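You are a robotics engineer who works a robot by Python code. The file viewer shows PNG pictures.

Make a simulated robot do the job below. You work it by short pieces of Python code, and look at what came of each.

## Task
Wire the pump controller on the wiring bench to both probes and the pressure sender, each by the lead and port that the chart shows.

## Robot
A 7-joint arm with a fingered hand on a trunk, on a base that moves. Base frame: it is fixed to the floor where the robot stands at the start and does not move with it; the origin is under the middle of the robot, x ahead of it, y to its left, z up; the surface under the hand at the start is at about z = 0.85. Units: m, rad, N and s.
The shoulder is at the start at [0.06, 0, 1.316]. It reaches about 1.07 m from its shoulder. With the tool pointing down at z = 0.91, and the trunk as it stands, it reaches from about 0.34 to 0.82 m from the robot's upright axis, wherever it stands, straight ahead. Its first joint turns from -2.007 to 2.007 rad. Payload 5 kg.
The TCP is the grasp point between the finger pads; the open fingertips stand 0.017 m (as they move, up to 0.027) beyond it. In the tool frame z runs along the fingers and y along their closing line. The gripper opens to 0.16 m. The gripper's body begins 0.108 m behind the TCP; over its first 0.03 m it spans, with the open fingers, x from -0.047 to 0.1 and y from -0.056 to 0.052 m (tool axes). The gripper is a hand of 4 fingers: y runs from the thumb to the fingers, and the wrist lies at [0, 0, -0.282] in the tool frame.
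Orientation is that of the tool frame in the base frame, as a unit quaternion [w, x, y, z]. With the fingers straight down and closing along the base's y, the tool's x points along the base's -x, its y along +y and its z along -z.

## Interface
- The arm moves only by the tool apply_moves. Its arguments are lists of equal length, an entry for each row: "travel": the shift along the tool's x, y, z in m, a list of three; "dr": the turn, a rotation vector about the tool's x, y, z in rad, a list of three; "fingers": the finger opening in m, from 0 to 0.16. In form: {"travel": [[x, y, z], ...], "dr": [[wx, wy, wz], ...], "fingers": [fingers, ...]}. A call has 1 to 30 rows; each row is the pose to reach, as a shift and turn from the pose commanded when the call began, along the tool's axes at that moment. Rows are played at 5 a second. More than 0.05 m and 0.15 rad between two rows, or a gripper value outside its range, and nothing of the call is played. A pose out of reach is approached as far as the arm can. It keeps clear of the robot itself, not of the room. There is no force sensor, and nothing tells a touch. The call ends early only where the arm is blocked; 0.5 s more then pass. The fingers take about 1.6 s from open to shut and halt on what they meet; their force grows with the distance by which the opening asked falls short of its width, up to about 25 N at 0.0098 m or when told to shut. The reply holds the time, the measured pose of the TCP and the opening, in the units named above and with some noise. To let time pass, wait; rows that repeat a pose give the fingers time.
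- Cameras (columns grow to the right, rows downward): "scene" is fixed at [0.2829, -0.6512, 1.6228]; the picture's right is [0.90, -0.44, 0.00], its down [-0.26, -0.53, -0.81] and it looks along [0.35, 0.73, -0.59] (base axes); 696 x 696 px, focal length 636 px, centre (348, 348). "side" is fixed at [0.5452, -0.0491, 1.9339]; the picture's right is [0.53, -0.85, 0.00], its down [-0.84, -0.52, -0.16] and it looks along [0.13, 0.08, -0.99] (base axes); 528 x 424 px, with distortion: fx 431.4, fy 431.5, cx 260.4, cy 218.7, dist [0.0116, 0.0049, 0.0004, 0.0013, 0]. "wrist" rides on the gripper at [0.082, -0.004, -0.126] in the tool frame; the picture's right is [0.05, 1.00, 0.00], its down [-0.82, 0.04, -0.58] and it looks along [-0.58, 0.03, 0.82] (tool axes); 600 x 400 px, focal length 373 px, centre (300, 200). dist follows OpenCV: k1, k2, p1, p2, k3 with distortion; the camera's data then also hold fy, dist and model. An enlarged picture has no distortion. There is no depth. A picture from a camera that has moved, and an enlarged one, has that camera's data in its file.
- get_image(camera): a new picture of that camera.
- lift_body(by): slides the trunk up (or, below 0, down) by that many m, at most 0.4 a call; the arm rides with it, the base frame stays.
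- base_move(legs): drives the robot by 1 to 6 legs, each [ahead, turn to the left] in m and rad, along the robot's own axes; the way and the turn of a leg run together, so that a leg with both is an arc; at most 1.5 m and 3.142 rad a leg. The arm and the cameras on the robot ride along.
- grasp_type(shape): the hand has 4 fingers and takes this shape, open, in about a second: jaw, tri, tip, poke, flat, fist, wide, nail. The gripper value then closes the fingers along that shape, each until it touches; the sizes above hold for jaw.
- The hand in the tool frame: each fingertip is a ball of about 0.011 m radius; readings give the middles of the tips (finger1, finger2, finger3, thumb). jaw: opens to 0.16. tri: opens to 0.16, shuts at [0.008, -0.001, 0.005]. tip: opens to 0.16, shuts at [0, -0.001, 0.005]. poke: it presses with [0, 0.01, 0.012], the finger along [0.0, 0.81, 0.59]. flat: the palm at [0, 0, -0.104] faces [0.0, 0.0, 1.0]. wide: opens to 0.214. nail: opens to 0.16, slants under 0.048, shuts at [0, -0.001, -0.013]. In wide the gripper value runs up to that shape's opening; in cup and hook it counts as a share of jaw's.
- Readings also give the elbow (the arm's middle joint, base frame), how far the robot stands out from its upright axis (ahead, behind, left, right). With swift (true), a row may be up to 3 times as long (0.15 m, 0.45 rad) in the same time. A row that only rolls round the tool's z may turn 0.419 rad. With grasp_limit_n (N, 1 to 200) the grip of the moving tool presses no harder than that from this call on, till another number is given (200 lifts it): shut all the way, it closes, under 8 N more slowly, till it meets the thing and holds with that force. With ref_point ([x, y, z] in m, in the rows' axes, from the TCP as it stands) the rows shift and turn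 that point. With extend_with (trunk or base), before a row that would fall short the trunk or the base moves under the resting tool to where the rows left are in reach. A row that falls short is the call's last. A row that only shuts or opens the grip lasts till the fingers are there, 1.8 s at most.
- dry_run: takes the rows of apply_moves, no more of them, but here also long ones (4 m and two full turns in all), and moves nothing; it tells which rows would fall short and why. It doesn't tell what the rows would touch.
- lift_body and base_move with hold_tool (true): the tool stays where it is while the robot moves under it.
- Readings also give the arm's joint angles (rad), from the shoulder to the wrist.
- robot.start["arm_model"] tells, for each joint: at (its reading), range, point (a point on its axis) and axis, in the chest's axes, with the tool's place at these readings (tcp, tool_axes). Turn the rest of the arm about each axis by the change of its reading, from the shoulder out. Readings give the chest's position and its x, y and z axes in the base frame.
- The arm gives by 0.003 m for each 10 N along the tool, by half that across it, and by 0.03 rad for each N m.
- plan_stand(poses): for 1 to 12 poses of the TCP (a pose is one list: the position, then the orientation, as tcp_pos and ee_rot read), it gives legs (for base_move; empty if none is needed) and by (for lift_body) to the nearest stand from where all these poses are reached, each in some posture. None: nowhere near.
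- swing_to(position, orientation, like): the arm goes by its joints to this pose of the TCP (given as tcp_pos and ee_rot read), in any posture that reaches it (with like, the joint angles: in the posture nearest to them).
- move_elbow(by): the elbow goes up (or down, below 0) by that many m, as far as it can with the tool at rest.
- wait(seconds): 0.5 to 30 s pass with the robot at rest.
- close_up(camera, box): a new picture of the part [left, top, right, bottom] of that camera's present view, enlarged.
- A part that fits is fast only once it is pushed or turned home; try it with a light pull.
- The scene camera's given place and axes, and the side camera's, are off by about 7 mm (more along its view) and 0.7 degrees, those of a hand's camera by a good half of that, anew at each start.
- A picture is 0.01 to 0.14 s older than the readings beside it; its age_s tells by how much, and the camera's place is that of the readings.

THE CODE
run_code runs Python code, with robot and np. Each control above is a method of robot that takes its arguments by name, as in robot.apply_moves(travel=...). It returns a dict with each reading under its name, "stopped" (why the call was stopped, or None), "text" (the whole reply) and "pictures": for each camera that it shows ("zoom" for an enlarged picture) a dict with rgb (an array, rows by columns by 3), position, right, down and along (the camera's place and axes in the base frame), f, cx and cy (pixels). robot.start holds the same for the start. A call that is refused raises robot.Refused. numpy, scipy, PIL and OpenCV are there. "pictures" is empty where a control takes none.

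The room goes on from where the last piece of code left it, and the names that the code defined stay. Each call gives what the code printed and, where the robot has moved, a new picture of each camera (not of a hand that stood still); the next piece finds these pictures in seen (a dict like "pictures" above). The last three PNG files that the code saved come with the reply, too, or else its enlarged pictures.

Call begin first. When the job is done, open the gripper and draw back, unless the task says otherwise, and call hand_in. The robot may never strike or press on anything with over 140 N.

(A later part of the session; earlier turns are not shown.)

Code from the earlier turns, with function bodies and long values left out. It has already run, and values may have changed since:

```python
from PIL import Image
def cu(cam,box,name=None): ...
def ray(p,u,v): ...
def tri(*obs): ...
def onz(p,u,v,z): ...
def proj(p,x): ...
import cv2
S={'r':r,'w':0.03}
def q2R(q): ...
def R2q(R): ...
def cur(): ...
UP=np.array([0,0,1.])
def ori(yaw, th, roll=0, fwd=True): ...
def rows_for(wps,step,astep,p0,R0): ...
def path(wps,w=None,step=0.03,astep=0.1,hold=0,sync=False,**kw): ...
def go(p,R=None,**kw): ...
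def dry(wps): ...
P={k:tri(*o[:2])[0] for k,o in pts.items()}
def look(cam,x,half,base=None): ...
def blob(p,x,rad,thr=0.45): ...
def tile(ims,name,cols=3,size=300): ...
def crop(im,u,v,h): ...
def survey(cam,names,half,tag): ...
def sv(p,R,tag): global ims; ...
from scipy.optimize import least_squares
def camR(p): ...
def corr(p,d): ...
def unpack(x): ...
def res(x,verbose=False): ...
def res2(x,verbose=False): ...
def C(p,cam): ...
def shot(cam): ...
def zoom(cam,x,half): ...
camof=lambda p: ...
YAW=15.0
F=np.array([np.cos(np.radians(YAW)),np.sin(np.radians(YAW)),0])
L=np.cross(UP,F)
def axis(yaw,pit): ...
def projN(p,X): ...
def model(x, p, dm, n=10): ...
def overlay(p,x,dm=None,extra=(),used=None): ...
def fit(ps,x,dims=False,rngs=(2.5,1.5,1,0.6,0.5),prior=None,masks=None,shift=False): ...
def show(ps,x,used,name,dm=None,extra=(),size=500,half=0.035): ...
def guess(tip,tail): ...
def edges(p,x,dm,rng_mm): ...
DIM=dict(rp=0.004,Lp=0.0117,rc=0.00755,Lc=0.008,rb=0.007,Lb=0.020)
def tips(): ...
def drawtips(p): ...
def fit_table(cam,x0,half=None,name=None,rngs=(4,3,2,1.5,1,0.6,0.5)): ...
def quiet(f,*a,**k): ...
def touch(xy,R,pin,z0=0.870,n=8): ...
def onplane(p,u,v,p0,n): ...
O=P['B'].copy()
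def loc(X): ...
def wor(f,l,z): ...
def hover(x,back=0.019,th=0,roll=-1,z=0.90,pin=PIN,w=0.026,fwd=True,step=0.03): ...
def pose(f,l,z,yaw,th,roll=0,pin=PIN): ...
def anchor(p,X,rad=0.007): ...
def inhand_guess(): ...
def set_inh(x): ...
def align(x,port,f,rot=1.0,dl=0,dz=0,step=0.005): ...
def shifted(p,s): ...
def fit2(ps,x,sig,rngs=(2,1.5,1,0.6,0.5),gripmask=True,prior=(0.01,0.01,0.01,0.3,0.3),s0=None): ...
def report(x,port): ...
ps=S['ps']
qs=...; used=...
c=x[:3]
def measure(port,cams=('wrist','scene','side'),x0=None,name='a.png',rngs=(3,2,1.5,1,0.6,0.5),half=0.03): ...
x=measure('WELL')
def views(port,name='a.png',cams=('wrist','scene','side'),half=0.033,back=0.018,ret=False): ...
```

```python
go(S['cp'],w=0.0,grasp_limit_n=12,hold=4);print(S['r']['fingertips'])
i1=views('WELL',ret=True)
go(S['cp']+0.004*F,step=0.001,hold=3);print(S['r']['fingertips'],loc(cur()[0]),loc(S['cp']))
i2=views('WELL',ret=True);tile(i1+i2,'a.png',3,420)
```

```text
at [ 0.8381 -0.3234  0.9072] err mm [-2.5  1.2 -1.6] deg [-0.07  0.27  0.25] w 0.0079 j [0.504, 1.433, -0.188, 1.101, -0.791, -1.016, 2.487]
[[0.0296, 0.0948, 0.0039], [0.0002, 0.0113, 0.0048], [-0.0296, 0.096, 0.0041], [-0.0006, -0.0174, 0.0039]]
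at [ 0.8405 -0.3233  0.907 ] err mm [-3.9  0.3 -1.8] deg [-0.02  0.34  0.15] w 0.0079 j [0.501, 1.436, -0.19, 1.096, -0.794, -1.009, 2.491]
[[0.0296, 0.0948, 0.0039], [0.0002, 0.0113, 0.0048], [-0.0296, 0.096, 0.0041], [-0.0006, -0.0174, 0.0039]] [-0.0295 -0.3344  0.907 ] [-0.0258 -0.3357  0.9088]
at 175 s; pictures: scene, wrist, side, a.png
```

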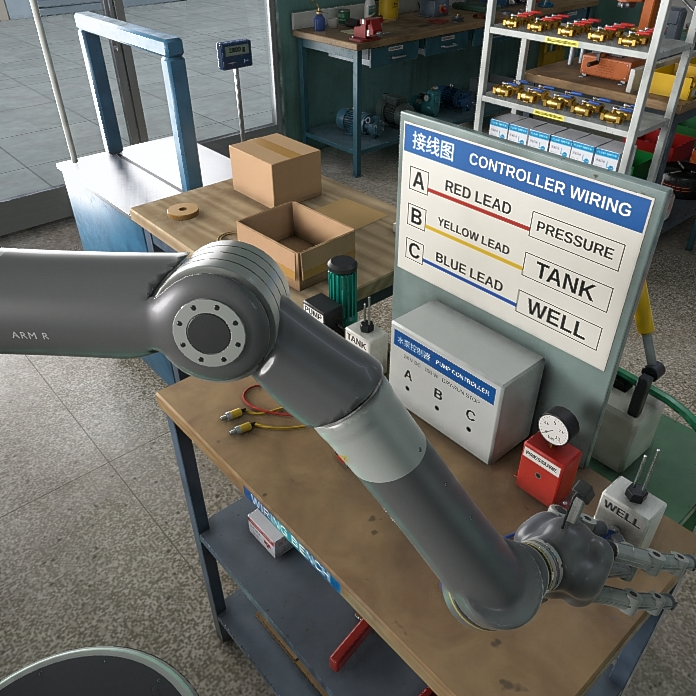

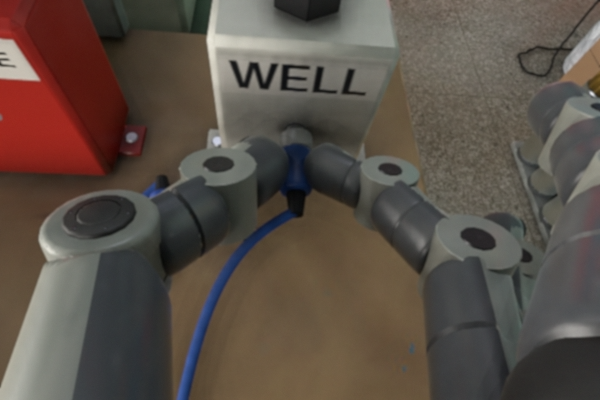

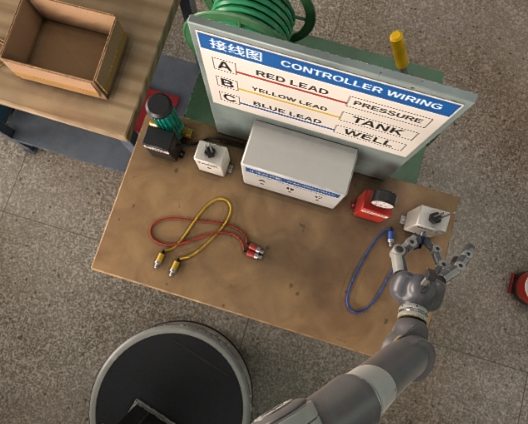

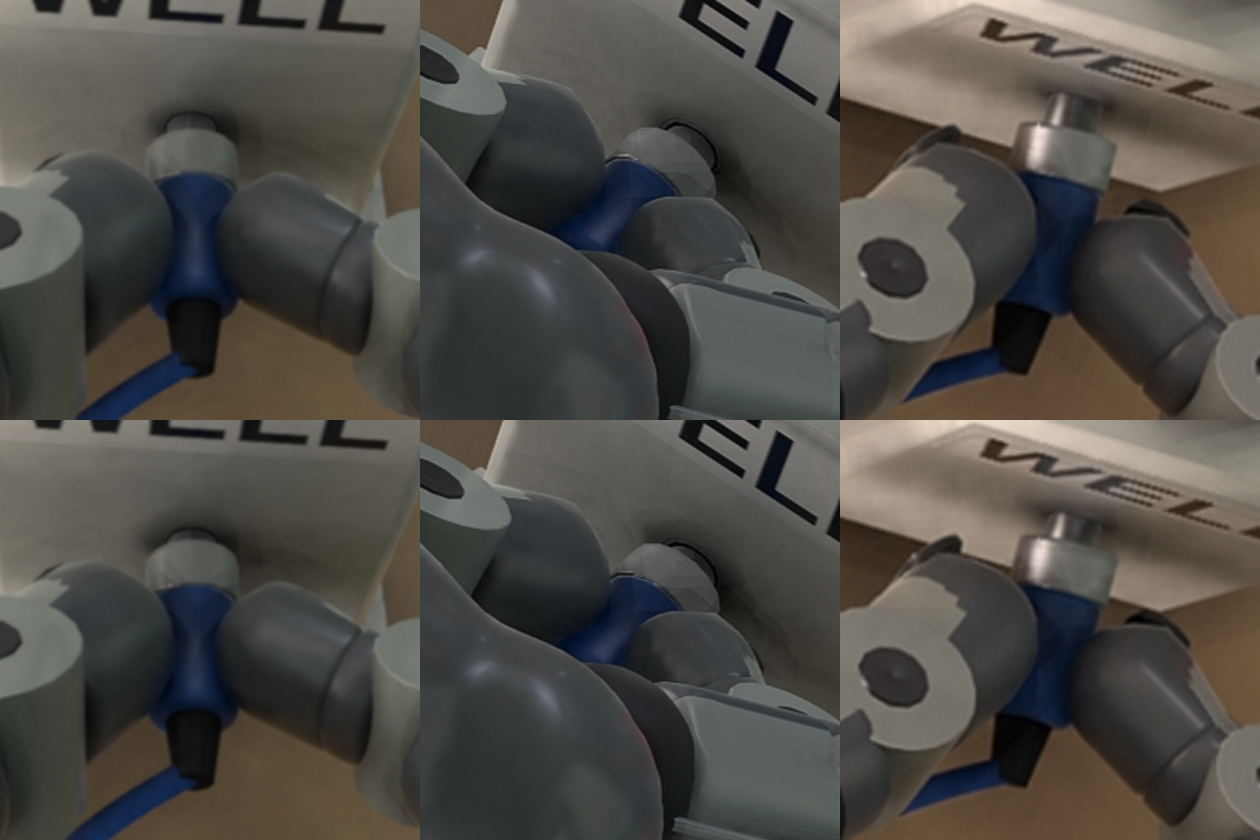

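```python
def xin(port,y):
    a=axis(np.radians(YAW)+y[1],y[2]);return np.r_[P[port]-a*y[0],np.radians(YAW)+y[1],y[2]]
def fit3(port,ps,gap,sig=None,name='a.png',rngs=(2,1.5,1,0.6,0.5)):
    n=len(ps);y=np.r_[gap,0,0];sh=np.zeros((n,2));sig=np.array(sig or [0.003]+[0.0002]*(n-1))
    T=tips()[[1,3]]
    for p in ps: edges(p,xin(port,y),DIM,1)
    for rg in rngs:
        x=xin(port,y);E=[]
        for p,s in zip(ps,sh):
            q,nn,ok,sc,X,ids=edges(shifted(p,s),x,DIM,rg*(1.5 if p is ps[0] and rg>1 else 1))
            d=X-p['position'];dist=np.linalg.norm(d,axis=1);d/=dist[:,None]
            for t in T:
                s_=d@(t-p['position']);perp=np.linalg.norm(p['position']+d*s_[:,None]-t,axis=1);ok=ok&~((perp<0.0125)&(s_<dist+0.004))
            ok&=(ids!=3)&((X-P[port])@F<-0.0005)
            E.append((q,nn,ok,sc))
        def f(v):
            o=[];ss=v[3:].reshape(n,2);x=xin(port,v[:3])
            for p,s,(q,nn,ok,sc) in zip(ps,ss,E):
                uv=projN(shifted(p,s),model(x,p,DIM)[0]);o+=list((((uv-q)*nn).sum(1)/sc)[ok]/0.15)
            return np.r_[o,v[1:3]/0.2,(ss/sig[:,None]).ravel()*2]
        s=least_squares(f,np.r_[y,sh.ravel()],loss='cauchy',f_scale=max(1,rg*1.5),x_scale=[.001,.03,.03]+[.001]*(2*n));y=s.x[:3];sh=s.x[3:].reshape(n,2)
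    x=xin(port,y);qs=[shifted(p,s) for p,s in zip(ps,sh)];used=[ok&(abs(((projN(p,model(x,p,DIM)[0])-q)*nn).sum(1)/sc)<0.3) for p,(q,nn,ok,sc) in zip(qs,E)]
    print('gap mm %.1f yaw %.1f pitch %.1f'%(y[0]*1000,*np.degrees(y[1:])),[round(float(u.mean()),2) for u in used],(sh*1000).round(1).tolist())
    if name: show(qs,x,used,name,extra=[P[port]],size=420,half=0.033)
    return x,y
x,y=fit3('WELL',S['ps'],0.0045)
print('pinch rel axis',loc(tips()[[1,3]].mean(0))-loc(P['WELL']))
```

```text
gap mm 4.5 yaw 6.0 pitch 7.7 [0.31, 0.24, 0.27] [[-3.1, 0.1], [-0.1, -0.9], [-0.3, -0.0]]
pinch rel axis [-0.0257  0.0048  0.006 ]
at 175 s; pictures: a.png
```

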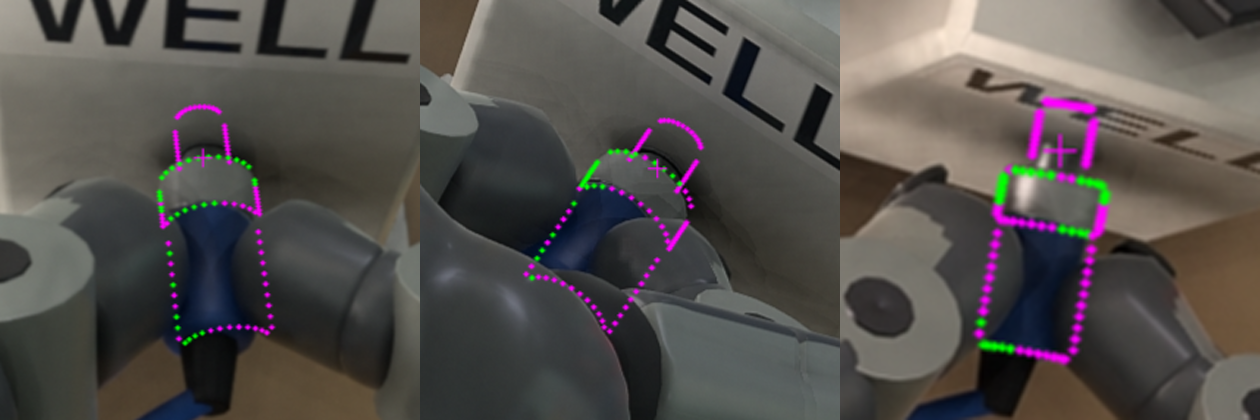

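```python
def circ(c,r,n=48):
    t=np.linspace(0,2*np.pi,n);return c+r*(np.outer(np.cos(t),L)+np.outer(np.sin(t),UP))
def ideal(port,gap,ps=None,wshift=(0,0),name='a.png',size=480,half=0.03,gain=1.5):
    ims=[]
    for i,p in enumerate(ps or S['ps']):
        if i==0: p=shifted(p,np.array(wshift)/1000)
        c=P[port]-0.018*F;h=int(half*p['f']/((c-p['position'])@p['along']));u0,v0=proj(p,c);k=size/(2*h)
        im=cv2.resize(crop(p['rgb'],u0-.5,v0-.5,h),(size,size),interpolation=cv2.INTER_CUBIC);im=np.clip(im.astype(float)*gain,0,255).astype(np.uint8)
        for s,r,col in((0,0.0043,(255,0,255)),(gap,0.00755,(0,255,0)),(gap+0.008,0.00755,(0,255,0)),(gap+0.028,0.007,(0,255,0)),(gap+0.038,0.0027,(255,255,0))):
            uv=(projN(p,circ(P[port]-s*F,r))-[u0,v0])*k+size/2
            cv2.polylines(im,[np.round(uv*8).astype(np.int32)],False,col,1,cv2.LINE_AA,3)
        ims.append(im)
    tile(ims,name,len(ims),size)
ideal('WELL',0.0045,wshift=(-3.1,0.5))
```

```text
at 175 s; pictures: a.png
```

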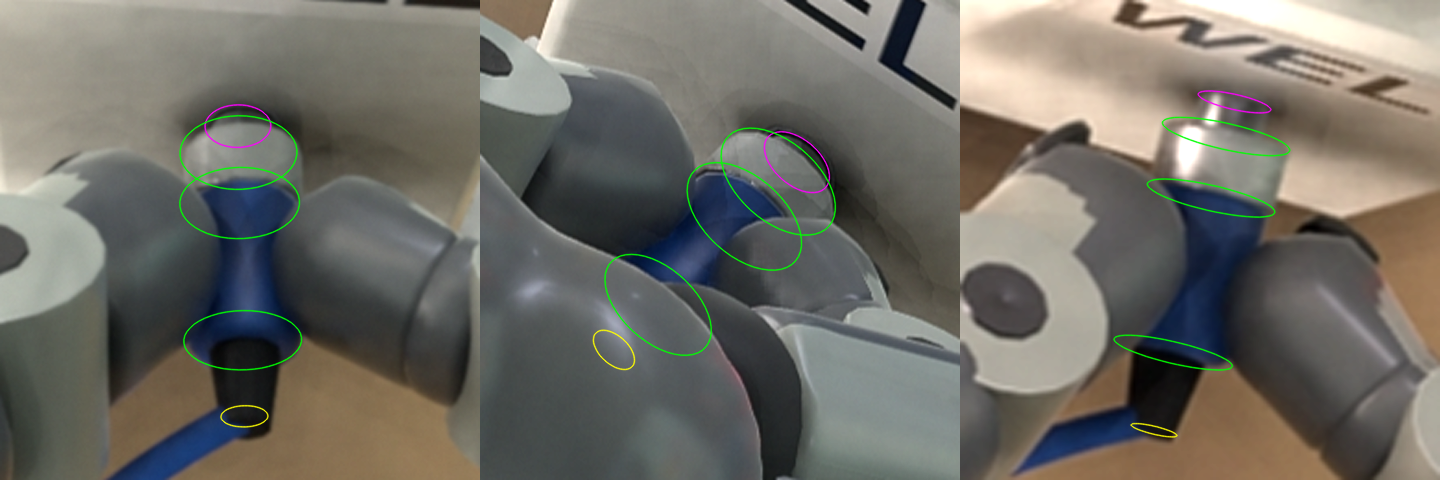

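```python
go(S['cp']-0.0025*F,step=0.001,hold=1)
go(S['cp'],w=0.018,hold=3);print(S['r']['fingertips'])
views('WELL','b.png');ideal('WELL',0.0045,wshift=(-3.1,0.5))
print('pinch rel axis',loc(tips()[[1,3]].mean(0))-loc(P['WELL']))
```

```text
at [ 0.8402 -0.3229  0.9075] err mm [-1.8  1.3 -1.3] deg [-0.1   0.17  0.09] w 0.0078 j [0.503, 1.433, -0.188, 1.101, -0.791, -1.011, 2.485]
at [ 0.8417 -0.3231  0.9072] err mm [-0.3  1.1 -1.6] deg [-0.01  0.28  0.16] w 0.0166 j [0.503, 1.436, -0.187, 1.096, -0.792, -1.011, 2.485]
[[0.0298, 0.1244, -0.0146], [-0.0005, 0.0196, 0.0061], [-0.0303, 0.1238, -0.014], [0.0008, -0.0223, 0.0037]]
pinch rel axis [-0.0239  0.0029  0.0064]
at 178 s; pictures: scene, wrist, side, b.png, a.png
```

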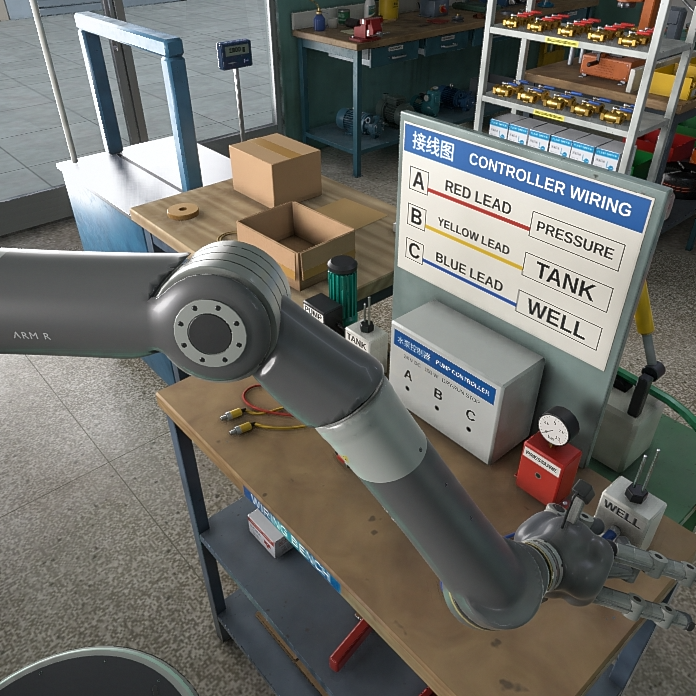

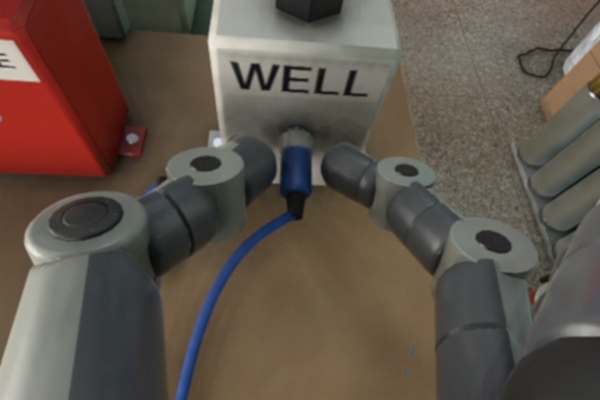

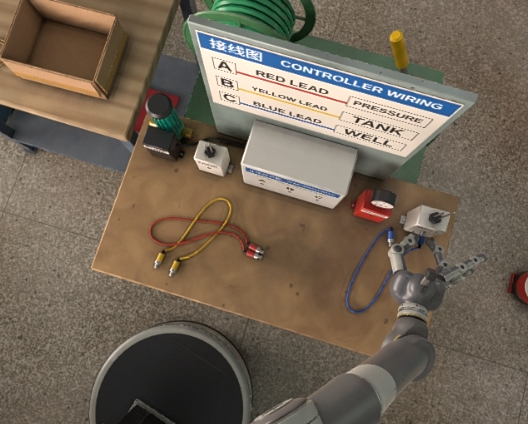

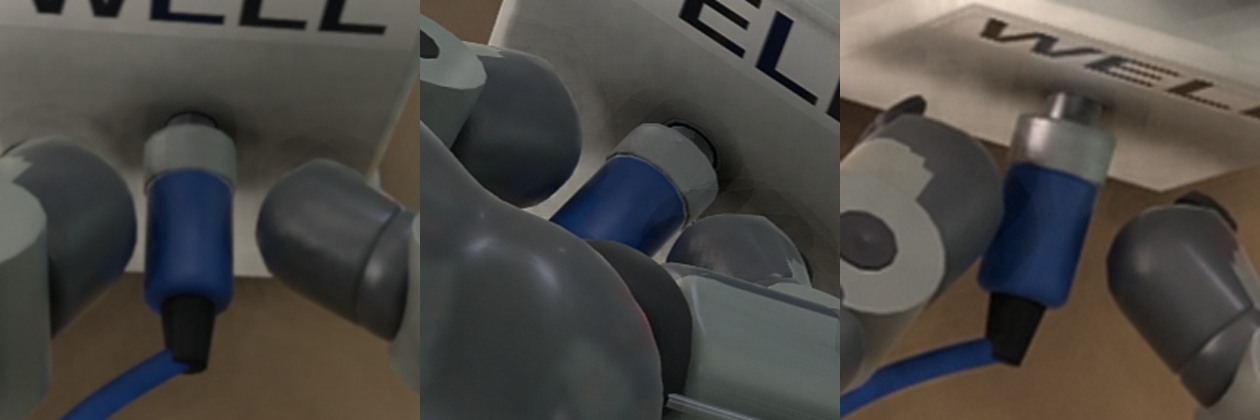

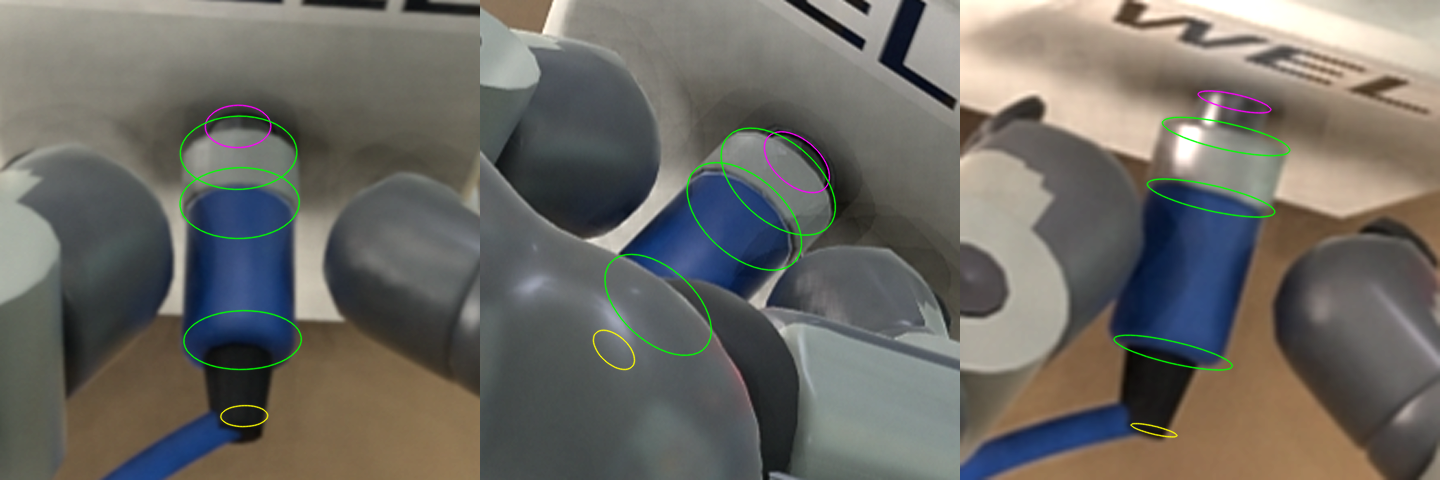

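```python
go(S['cp']-0.003*F+0.0005*L-0.0065*UP,step=0.002,hold=2)
go(S['cp'],w=0.0,grasp_limit_n=22,hold=5);print(S['r']['fingertips'])
i1=views('WELL',ret=True)
go(S['cp']+0.006*F,step=0.001,hold=3);print(S['r']['fingertips'],loc(cur()[0]),loc(S['cp']))
i2=views('WELL',ret=True);tile(i1+i2,'a.png',3,420)
```

```text
at [ 0.8393 -0.3225  0.8999] err mm [ 0.3  2.  -2.4] deg [-0.11  0.26  0.1 ] w 0.0166 j [0.506, 1.447, -0.183, 1.094, -0.785, -1.014, 2.475]
at [ 0.8391 -0.3215  0.8997] err mm [ 0.1  3.  -2.6] deg [-0.11  0.26  0.1 ] w 0.0094 j [0.506, 1.447, -0.183, 1.093, -0.787, -1.012, 2.475]
[[0.0301, 0.0984, 0.0025], [0.0, 0.0138, 0.0061], [-0.0298, 0.0984, 0.003], [-0.0002, -0.0162, 0.0032]]
at [ 0.8406 -0.3233  0.9016] err mm [-4.2 -0.3 -0.7] deg [-0.13  0.42  0.09] w 0.0094 j [0.504, 1.452, -0.185, 1.08, -0.792, -1.007, 2.484]
[[0.03, 0.0977, 0.0039], [0.0, 0.0138, 0.0061], [-0.0296, 0.0979, 0.0041], [0.0002, -0.0162, 0.003]] [-0.0294 -0.3345  0.9016] [-0.0253 -0.3352  0.9023]
at 183 s; pictures: scene, wrist, side, a.png
```

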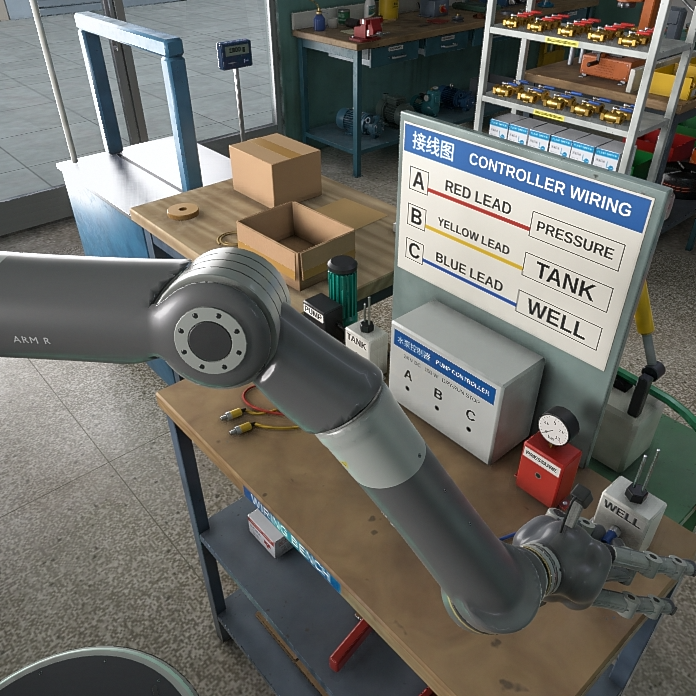

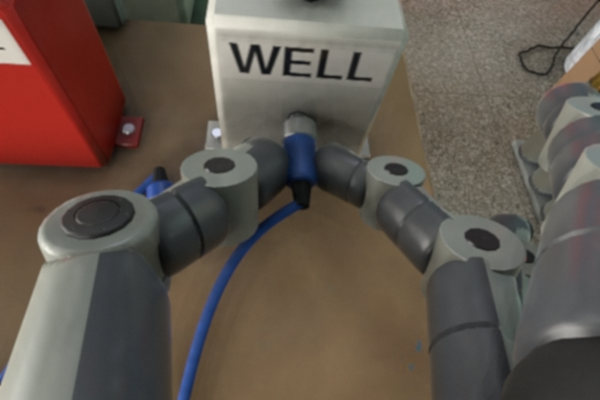

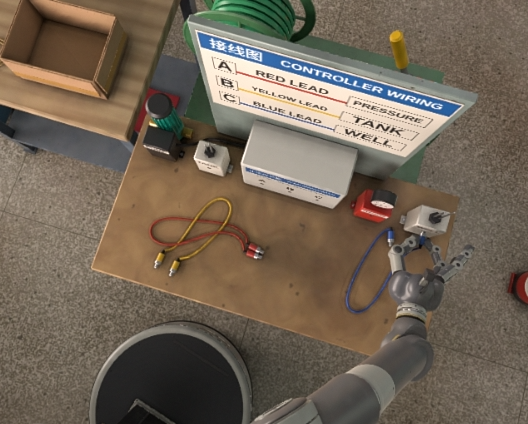

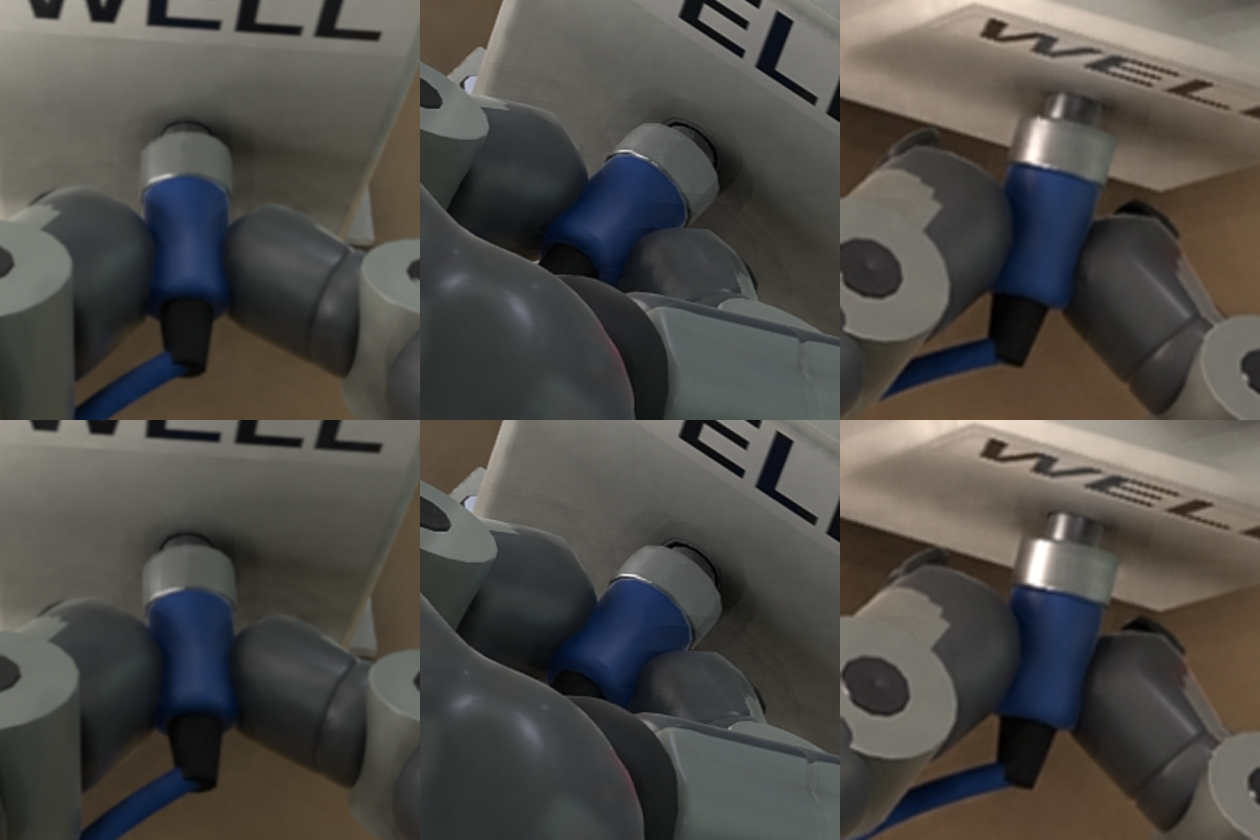

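```python
go(S['cp']+0.0025*F,step=0.001,hold=3,grasp_limit_n=25);print(S['r']['fingertips'],loc(cur()[0]),loc(S['cp']))
i1=views('WELL',ret=True)
go(S['cp']+0.0025*F,step=0.001,hold=3);print(S['r']['fingertips'],loc(cur()[0]),loc(S['cp']))
i2=views('WELL',ret=True);tile(i1+i2,'a.png',3,420)
```

```text
at [ 0.8417 -0.3229  0.8997] err mm [-5.5 -0.6 -2.6] deg [-0.07  0.49 -0.02] w 0.0101 j [0.503, 1.452, -0.185, 1.079, -0.796, -1.002, 2.487]
[[0.0302, 0.0952, 0.0046], [0.0, 0.0138, 0.0061], [-0.0302, 0.095, 0.0048], [0.0002, -0.0162, 0.003]] [-0.0283 -0.3344  0.8997] [-0.0228 -0.3352  0.9023]
at [ 0.845  -0.3219  0.8999] err mm [-4.6 -0.2 -2.4] deg [-0.07  0.49 -0.02] w 0.0102 j [0.501, 1.456, -0.185, 1.068, -0.799, -0.997, 2.492]
[[0.0302, 0.0952, 0.0046], [0.0, 0.0138, 0.0061], [-0.0302, 0.095, 0.0048], [0.0002, -0.0162, 0.003]] [-0.0248 -0.3343  0.8999] [-0.0203 -0.3352  0.9023]
at 186 s; pictures: scene, wrist, side, a.png
```

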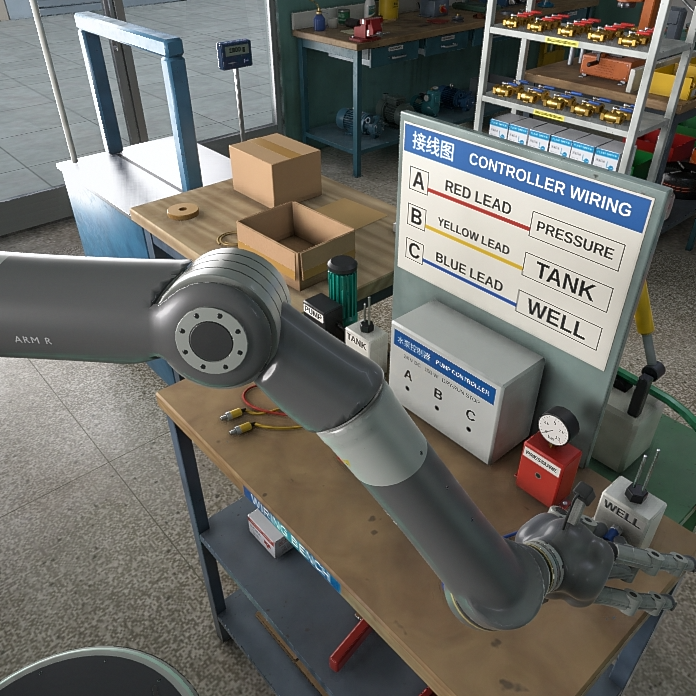

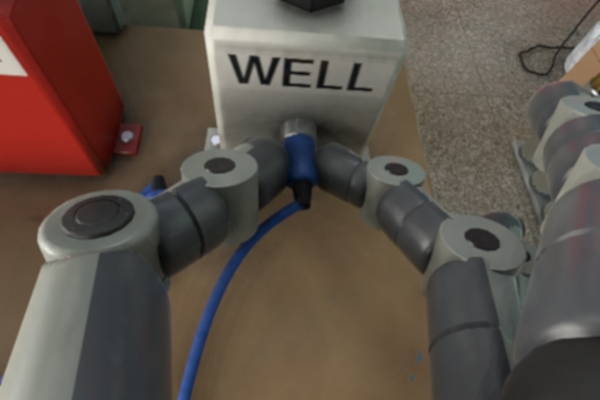

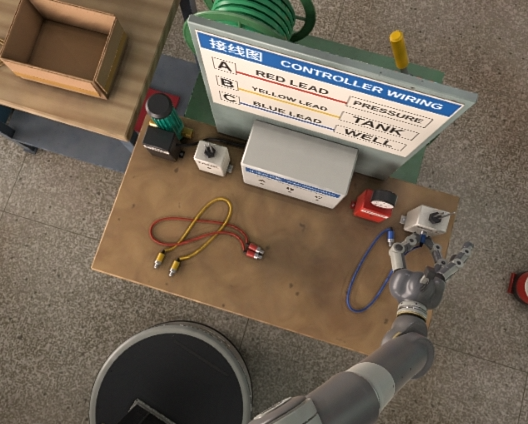

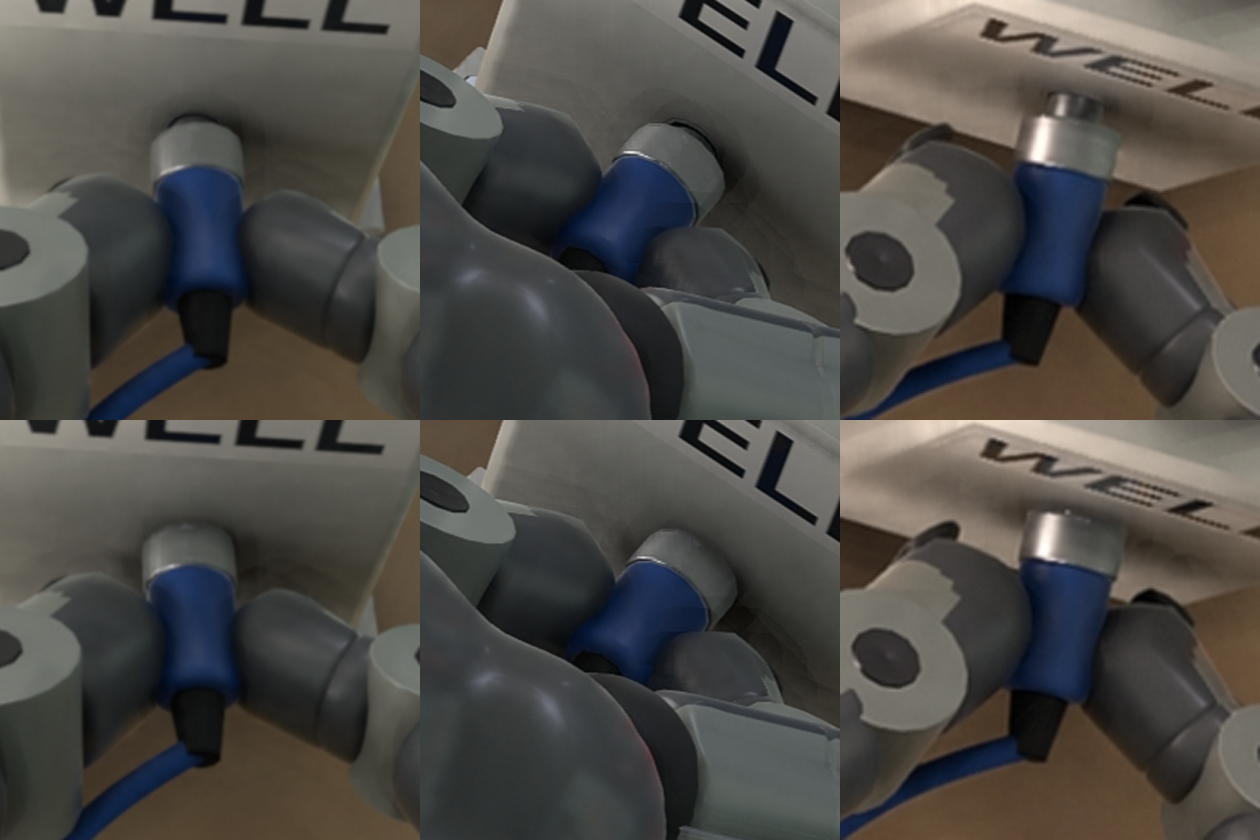

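```python
go(S['cp']+0.002*F+0.001*L,step=0.001,hold=3);print(loc(cur()[0]),loc(S['cp']))
i1=views('WELL',ret=True)
go(S['cp']-0.0085*F-0.0005*L,step=0.001,hold=3);print(loc(cur()[0]),loc(S['cp']))
i2=views('WELL',ret=True);tile(i1+i2,'a.png',3,420)
```

```text
at [ 0.8455 -0.3215  0.9001] err mm [-5.8 -1.3 -2.2] deg [-0.08  0.58 -0.02] w 0.0102 j [0.497, 1.456, -0.185, 1.068, -0.798, -0.991, 2.491]
[-0.0242 -0.334   0.9001] [-0.0183 -0.3342  0.9023]
at [ 0.8446 -0.3217  0.9002] err mm [ 1.4  1.2 -2.1] deg [-0.17  0.32  0.18] w 0.0097 j [0.504, 1.454, -0.18, 1.073, -0.798, -1.0, 2.484]
[-0.0252 -0.334   0.9002] [-0.0268 -0.3347  0.9023]
at 190 s; pictures: scene, wrist, side, a.png
```

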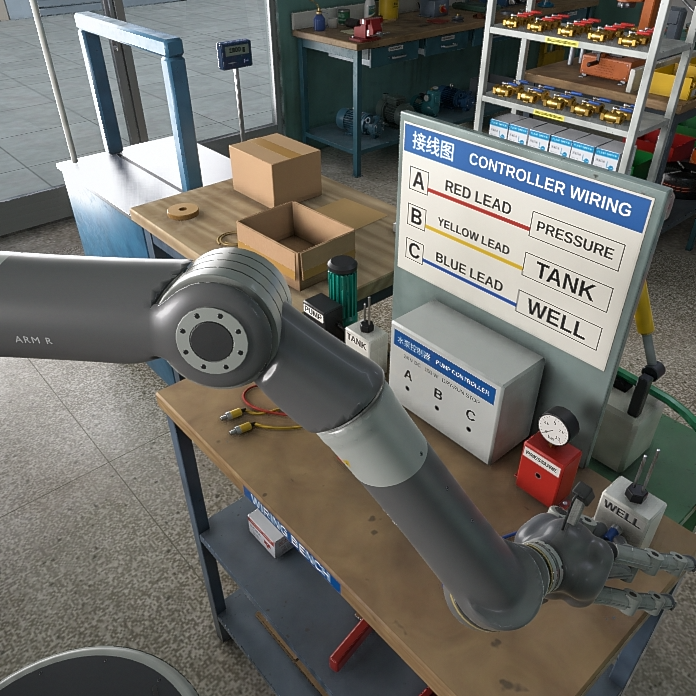

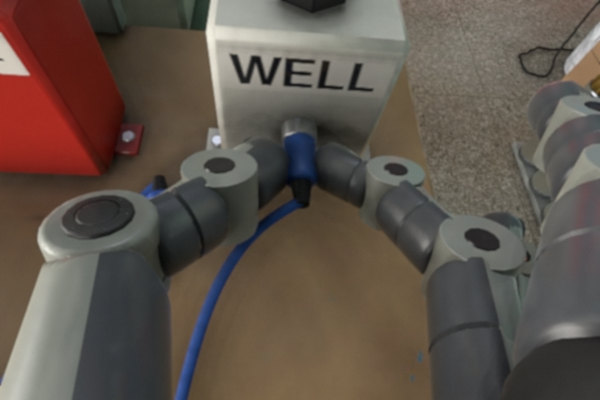

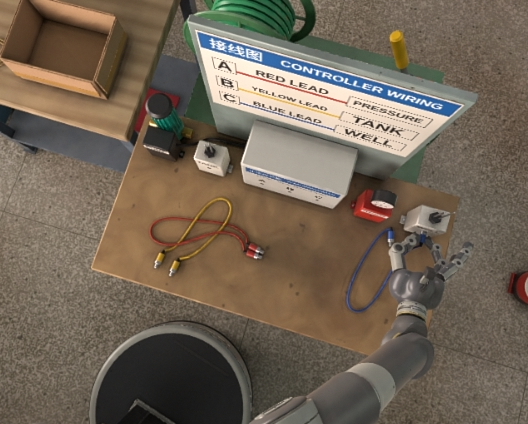

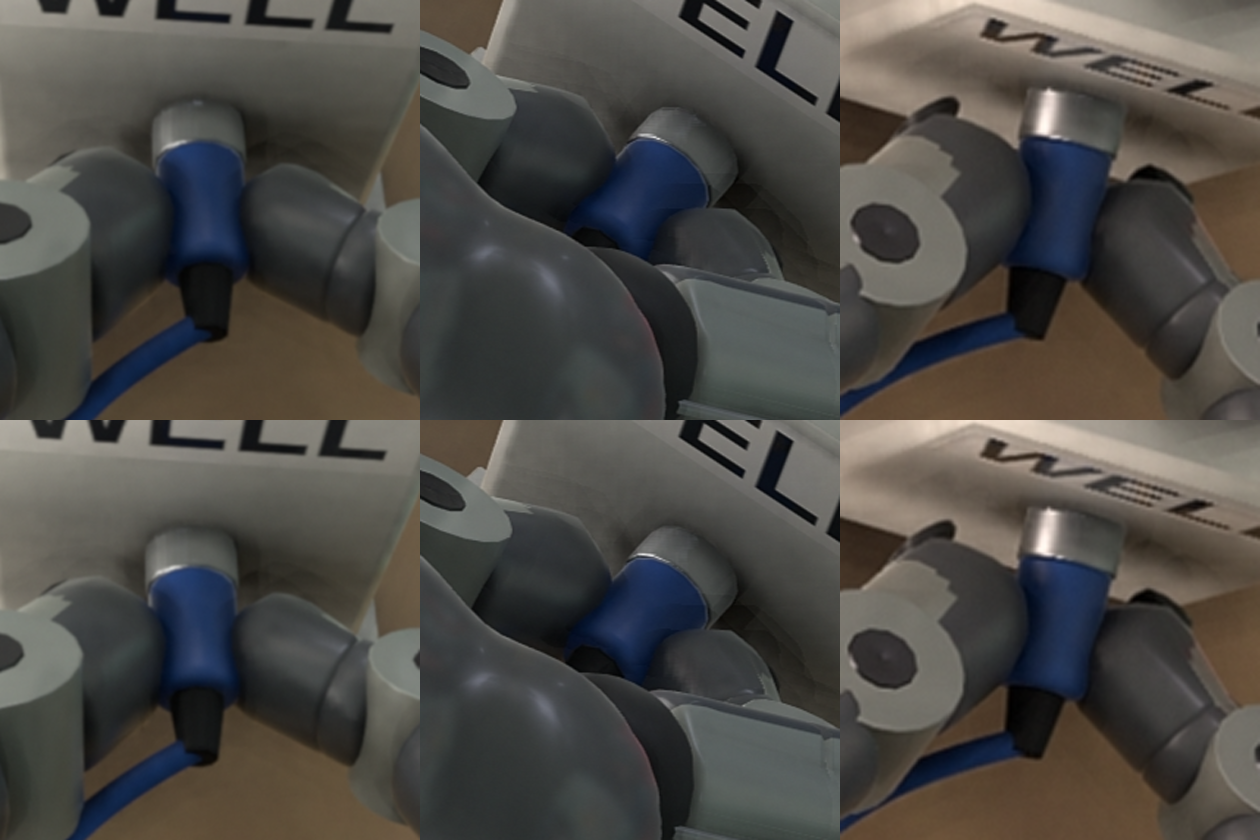

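```python
go(S['cp']+0.0025*F,step=0.001,hold=1)
go(S['cp'],w=0.024,hold=2)
path([(S['cp']+0.025*UP-0.004*F,S['cR']),(S['cp']+0.07*UP-0.06*F,S['cR'])],step=0.01,hold=1)
views('WELL',ret=True);ideal('WELL',0.0,gain=1.2)
x,y=fit3('WELL',S['ps'][1:],0.0005,sig=[0.0001,0.0001],name='b.png')
```

```text
at [ 0.8446 -0.3216  0.8999] err mm [-1.   0.6 -2.4] deg [-0.02  0.34  0.15] w 0.0089 j [0.503, 1.456, -0.18, 1.07, -0.799, -0.998, 2.487]
at [ 0.8451 -0.3201  0.9   ] err mm [-0.5  2.1 -2.3] deg [-0.    0.18  0.15] w 0.0236 j [0.503, 1.456, -0.18, 1.07, -0.798, -0.998, 2.485]
at [ 0.7876 -0.337   0.9709] err mm [-0.1  0.8 -1.4] deg [-0.16  0.16  0.19] w 0.0236 j [0.55, 1.222, -0.188, 1.384, -0.794, -1.103, 2.44]
gap mm 0.1 yaw 1.4 pitch 4.5 [0.12, 0.45] [[0.2, -0.0], [0.0, 0.0]]
at 195 s; pictures: scene, wrist, side, a.png, b.png
```

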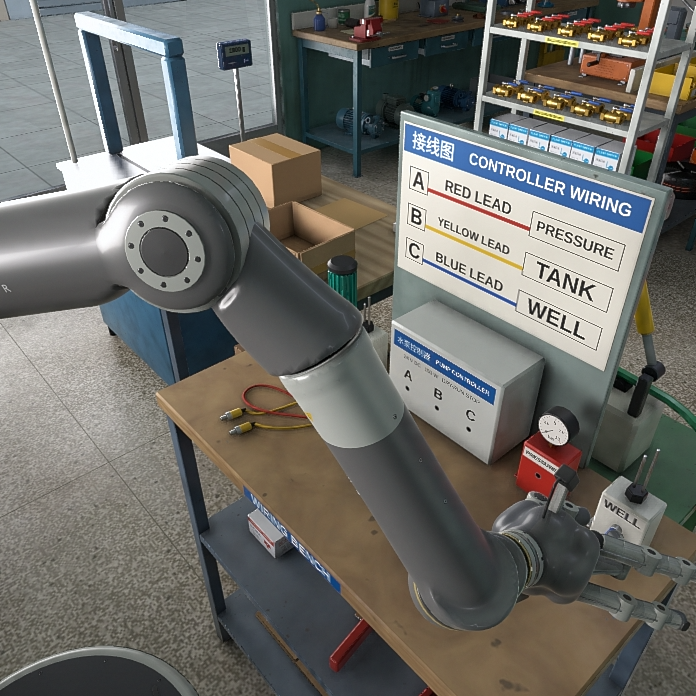

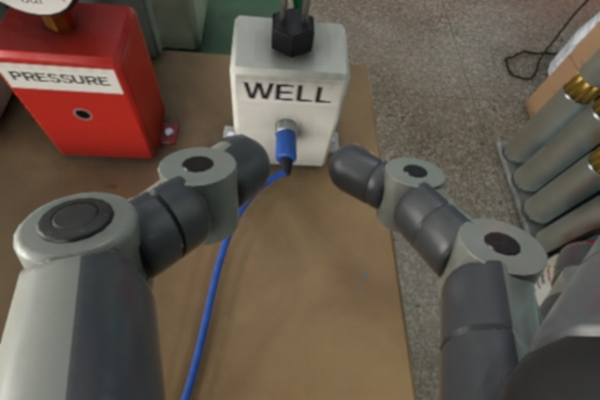

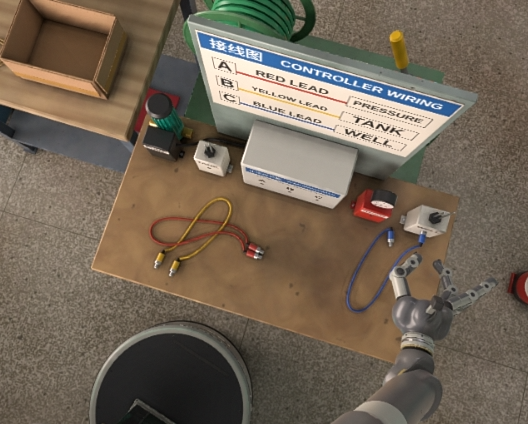

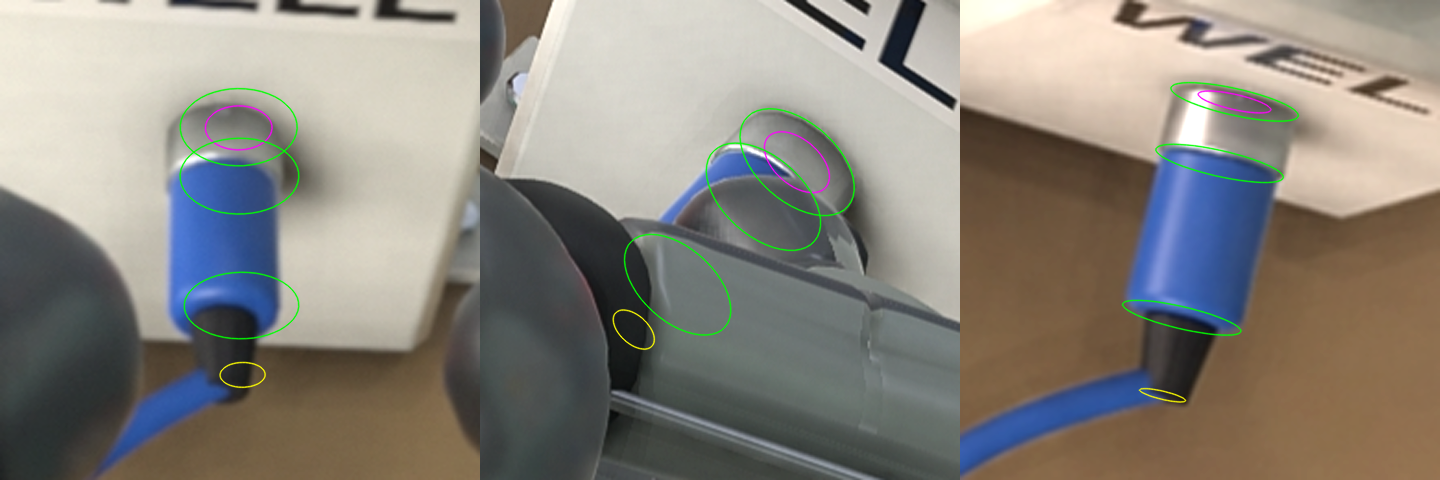

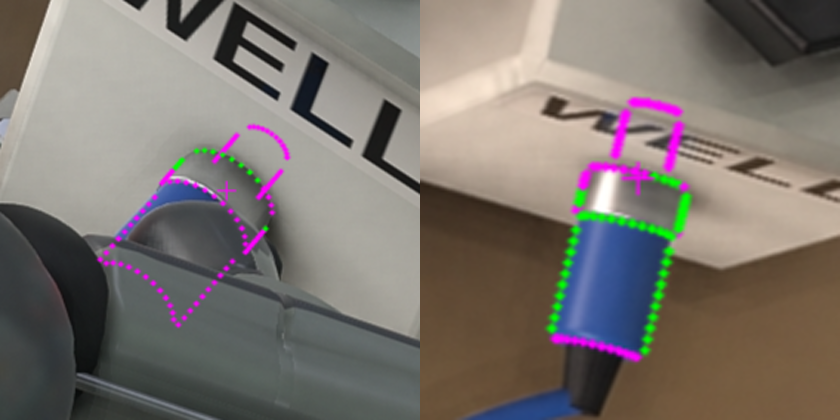

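```python
go(*pose(-0.2,-0.33,1.03,15,55,0),step=0.025,hold=1)
def topmap(name='a.png',cam='side',fr=(-0.36,0.04),lr=(-0.44,0.44),z=0.853,ppm=1400,box=None):
    p=C(cu(cam,box),cam) if box else shot(cam)
    ls=np.arange(lr[1],lr[0],-1/ppm);fs=np.arange(fr[1],fr[0],-1/ppm);LL,FF=np.meshgrid(ls,fs)
    X=O+FF[...,None]*F+LL[...,None]*L+z*UP;uv=projN(p,X.reshape(-1,3)).reshape(len(fs),len(ls),2).astype(np.float32)
    im=cv2.remap(p['rgb'],uv[...,0]-.5,uv[...,1]-.5,cv2.INTER_CUBIC)
    for l in np.arange(-0.4,0.41,0.05):
        for f in np.arange(-0.35,0.01,0.05):
            if lr[0]<l<lr[1] and fr[0]<f<fr[1]: cv2.drawMarker(im,(int((lr[1]-l)*ppm),int((fr[1]-f)*ppm)),(0,255,255),cv2.MARKER_CROSS,5,1)
        cv2.putText(im,'%.2f'%l,(int((lr[1]-l)*ppm)-16,12),0,0.4,(0,255,255),1)
    for f in np.arange(-0.35,0.01,0.05): cv2.putText(im,'%.2f'%f,(0,int((fr[1]-f)*ppm)+4),0,0.4,(0,255,255),1)
    Image.fromarray(im).save(name)
    S['map']=(fr,lr,ppm)
def mp(u,v,z=0.856):
    fr,lr,ppm=S['map'];return wor(fr[1]-v/ppm,lr[1]-u/ppm,z)
topmap(lr=(-0.44,0.1),ppm=1800,box=[230,170,460,355])
```

```text
at [ 0.6727 -0.3648  1.0343] err mm [0.  0.9 0.1] deg [-0.    0.11 -0.09] w 0.0238 j [0.593, 0.965, -0.312, 1.651, -1.061, -1.173, 2.62]
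at 197 s; pictures: scene, wrist, side, a.png
```

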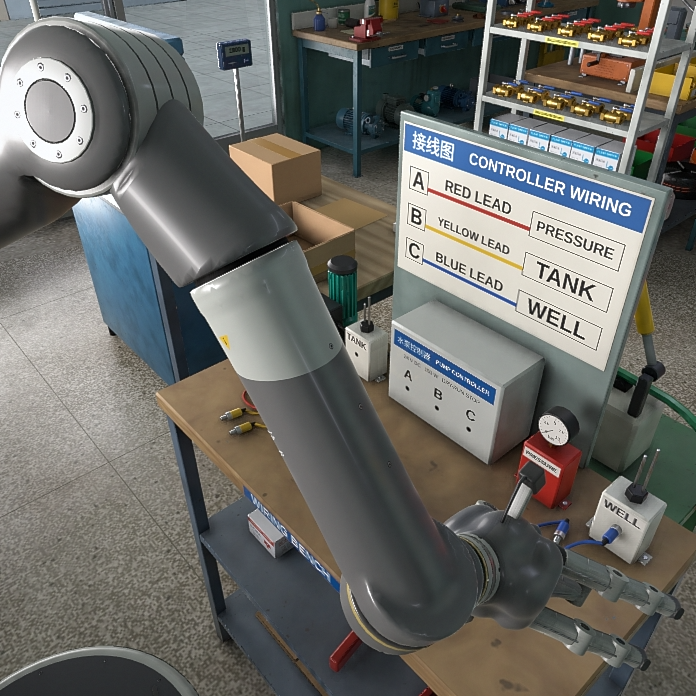

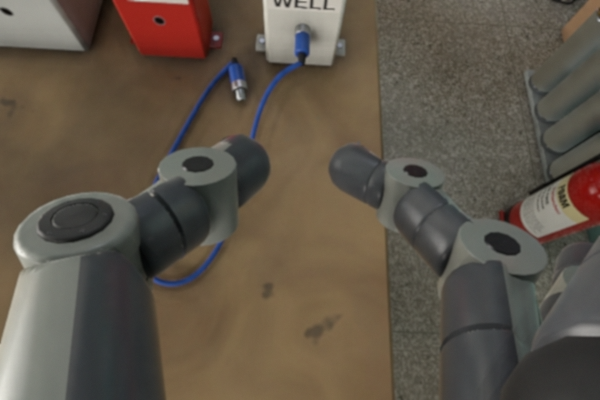

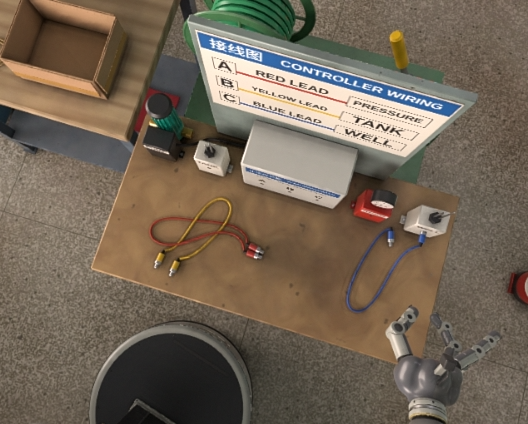

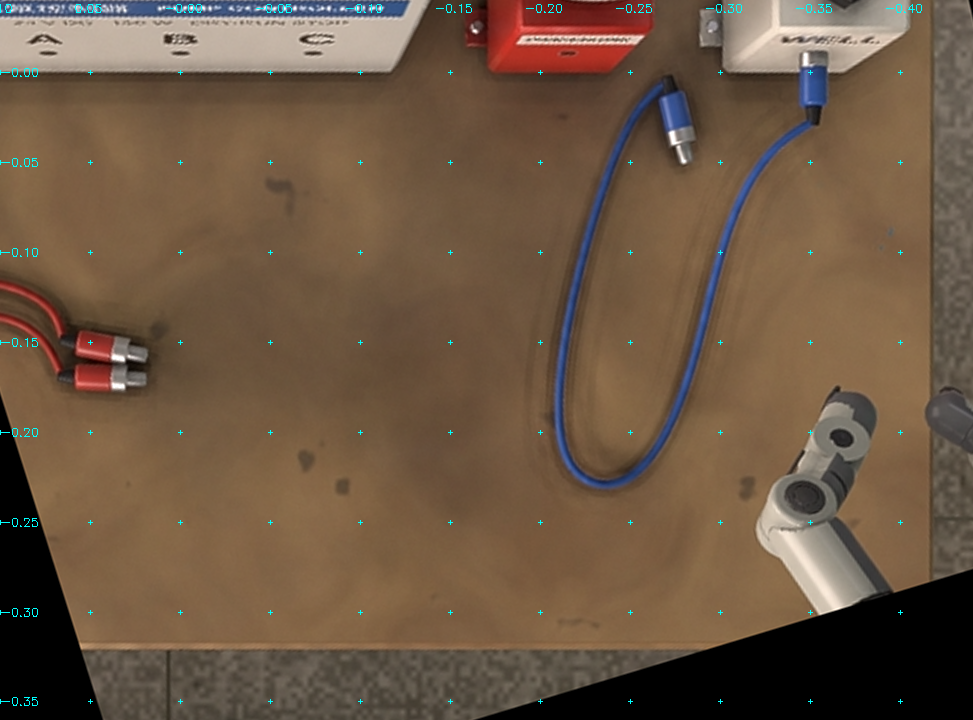

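```python
xb,_=fit_table('side',guess(mp(685,163),mp(668,76)),name='a.png');print(loc(xb[:3]))
g=xb[:3]-0.013*axis(xb[3],0);gl=loc(g);print(gl)
path([pose(gl[0]-0.03,gl[1],0.96,20,62,7),pose(gl[0],gl[1],0.925,20,62,7)],w=0.024,step=0.02,hold=1)
xb,zw=fit_table('wrist',xb,name='b.png',half=110);print(loc(xb[:3]));print([loc(t) for t in tips()])
```

```text
side [ 0.8154 -0.2714  0.856 ] -151.4 used 0.72
[-0.0403 -0.2778  0.856 ]
[-0.0277 -0.2748  0.856 ]
at [ 0.8246 -0.2671  0.9271] err mm [-0.1  0.7 -1.7] deg [-0.03  0.19  0.05] w 0.0238 j [0.447, 1.323, -0.188, 1.278, -0.813, -1.049, 2.368]
wrist [ 0.8145 -0.27    0.856 ] -152.1 used 0.93
[-0.0409 -0.2762  0.856 ]
[array([-0.0195, -0.3956,  0.9761]), array([-0.023 , -0.2985,  0.9269]), array([-0.0466, -0.4031,  0.9229]), array([-0.0286, -0.2516,  0.9219])]
at 199 s; pictures: scene, wrist, side, a.png, b.png
```

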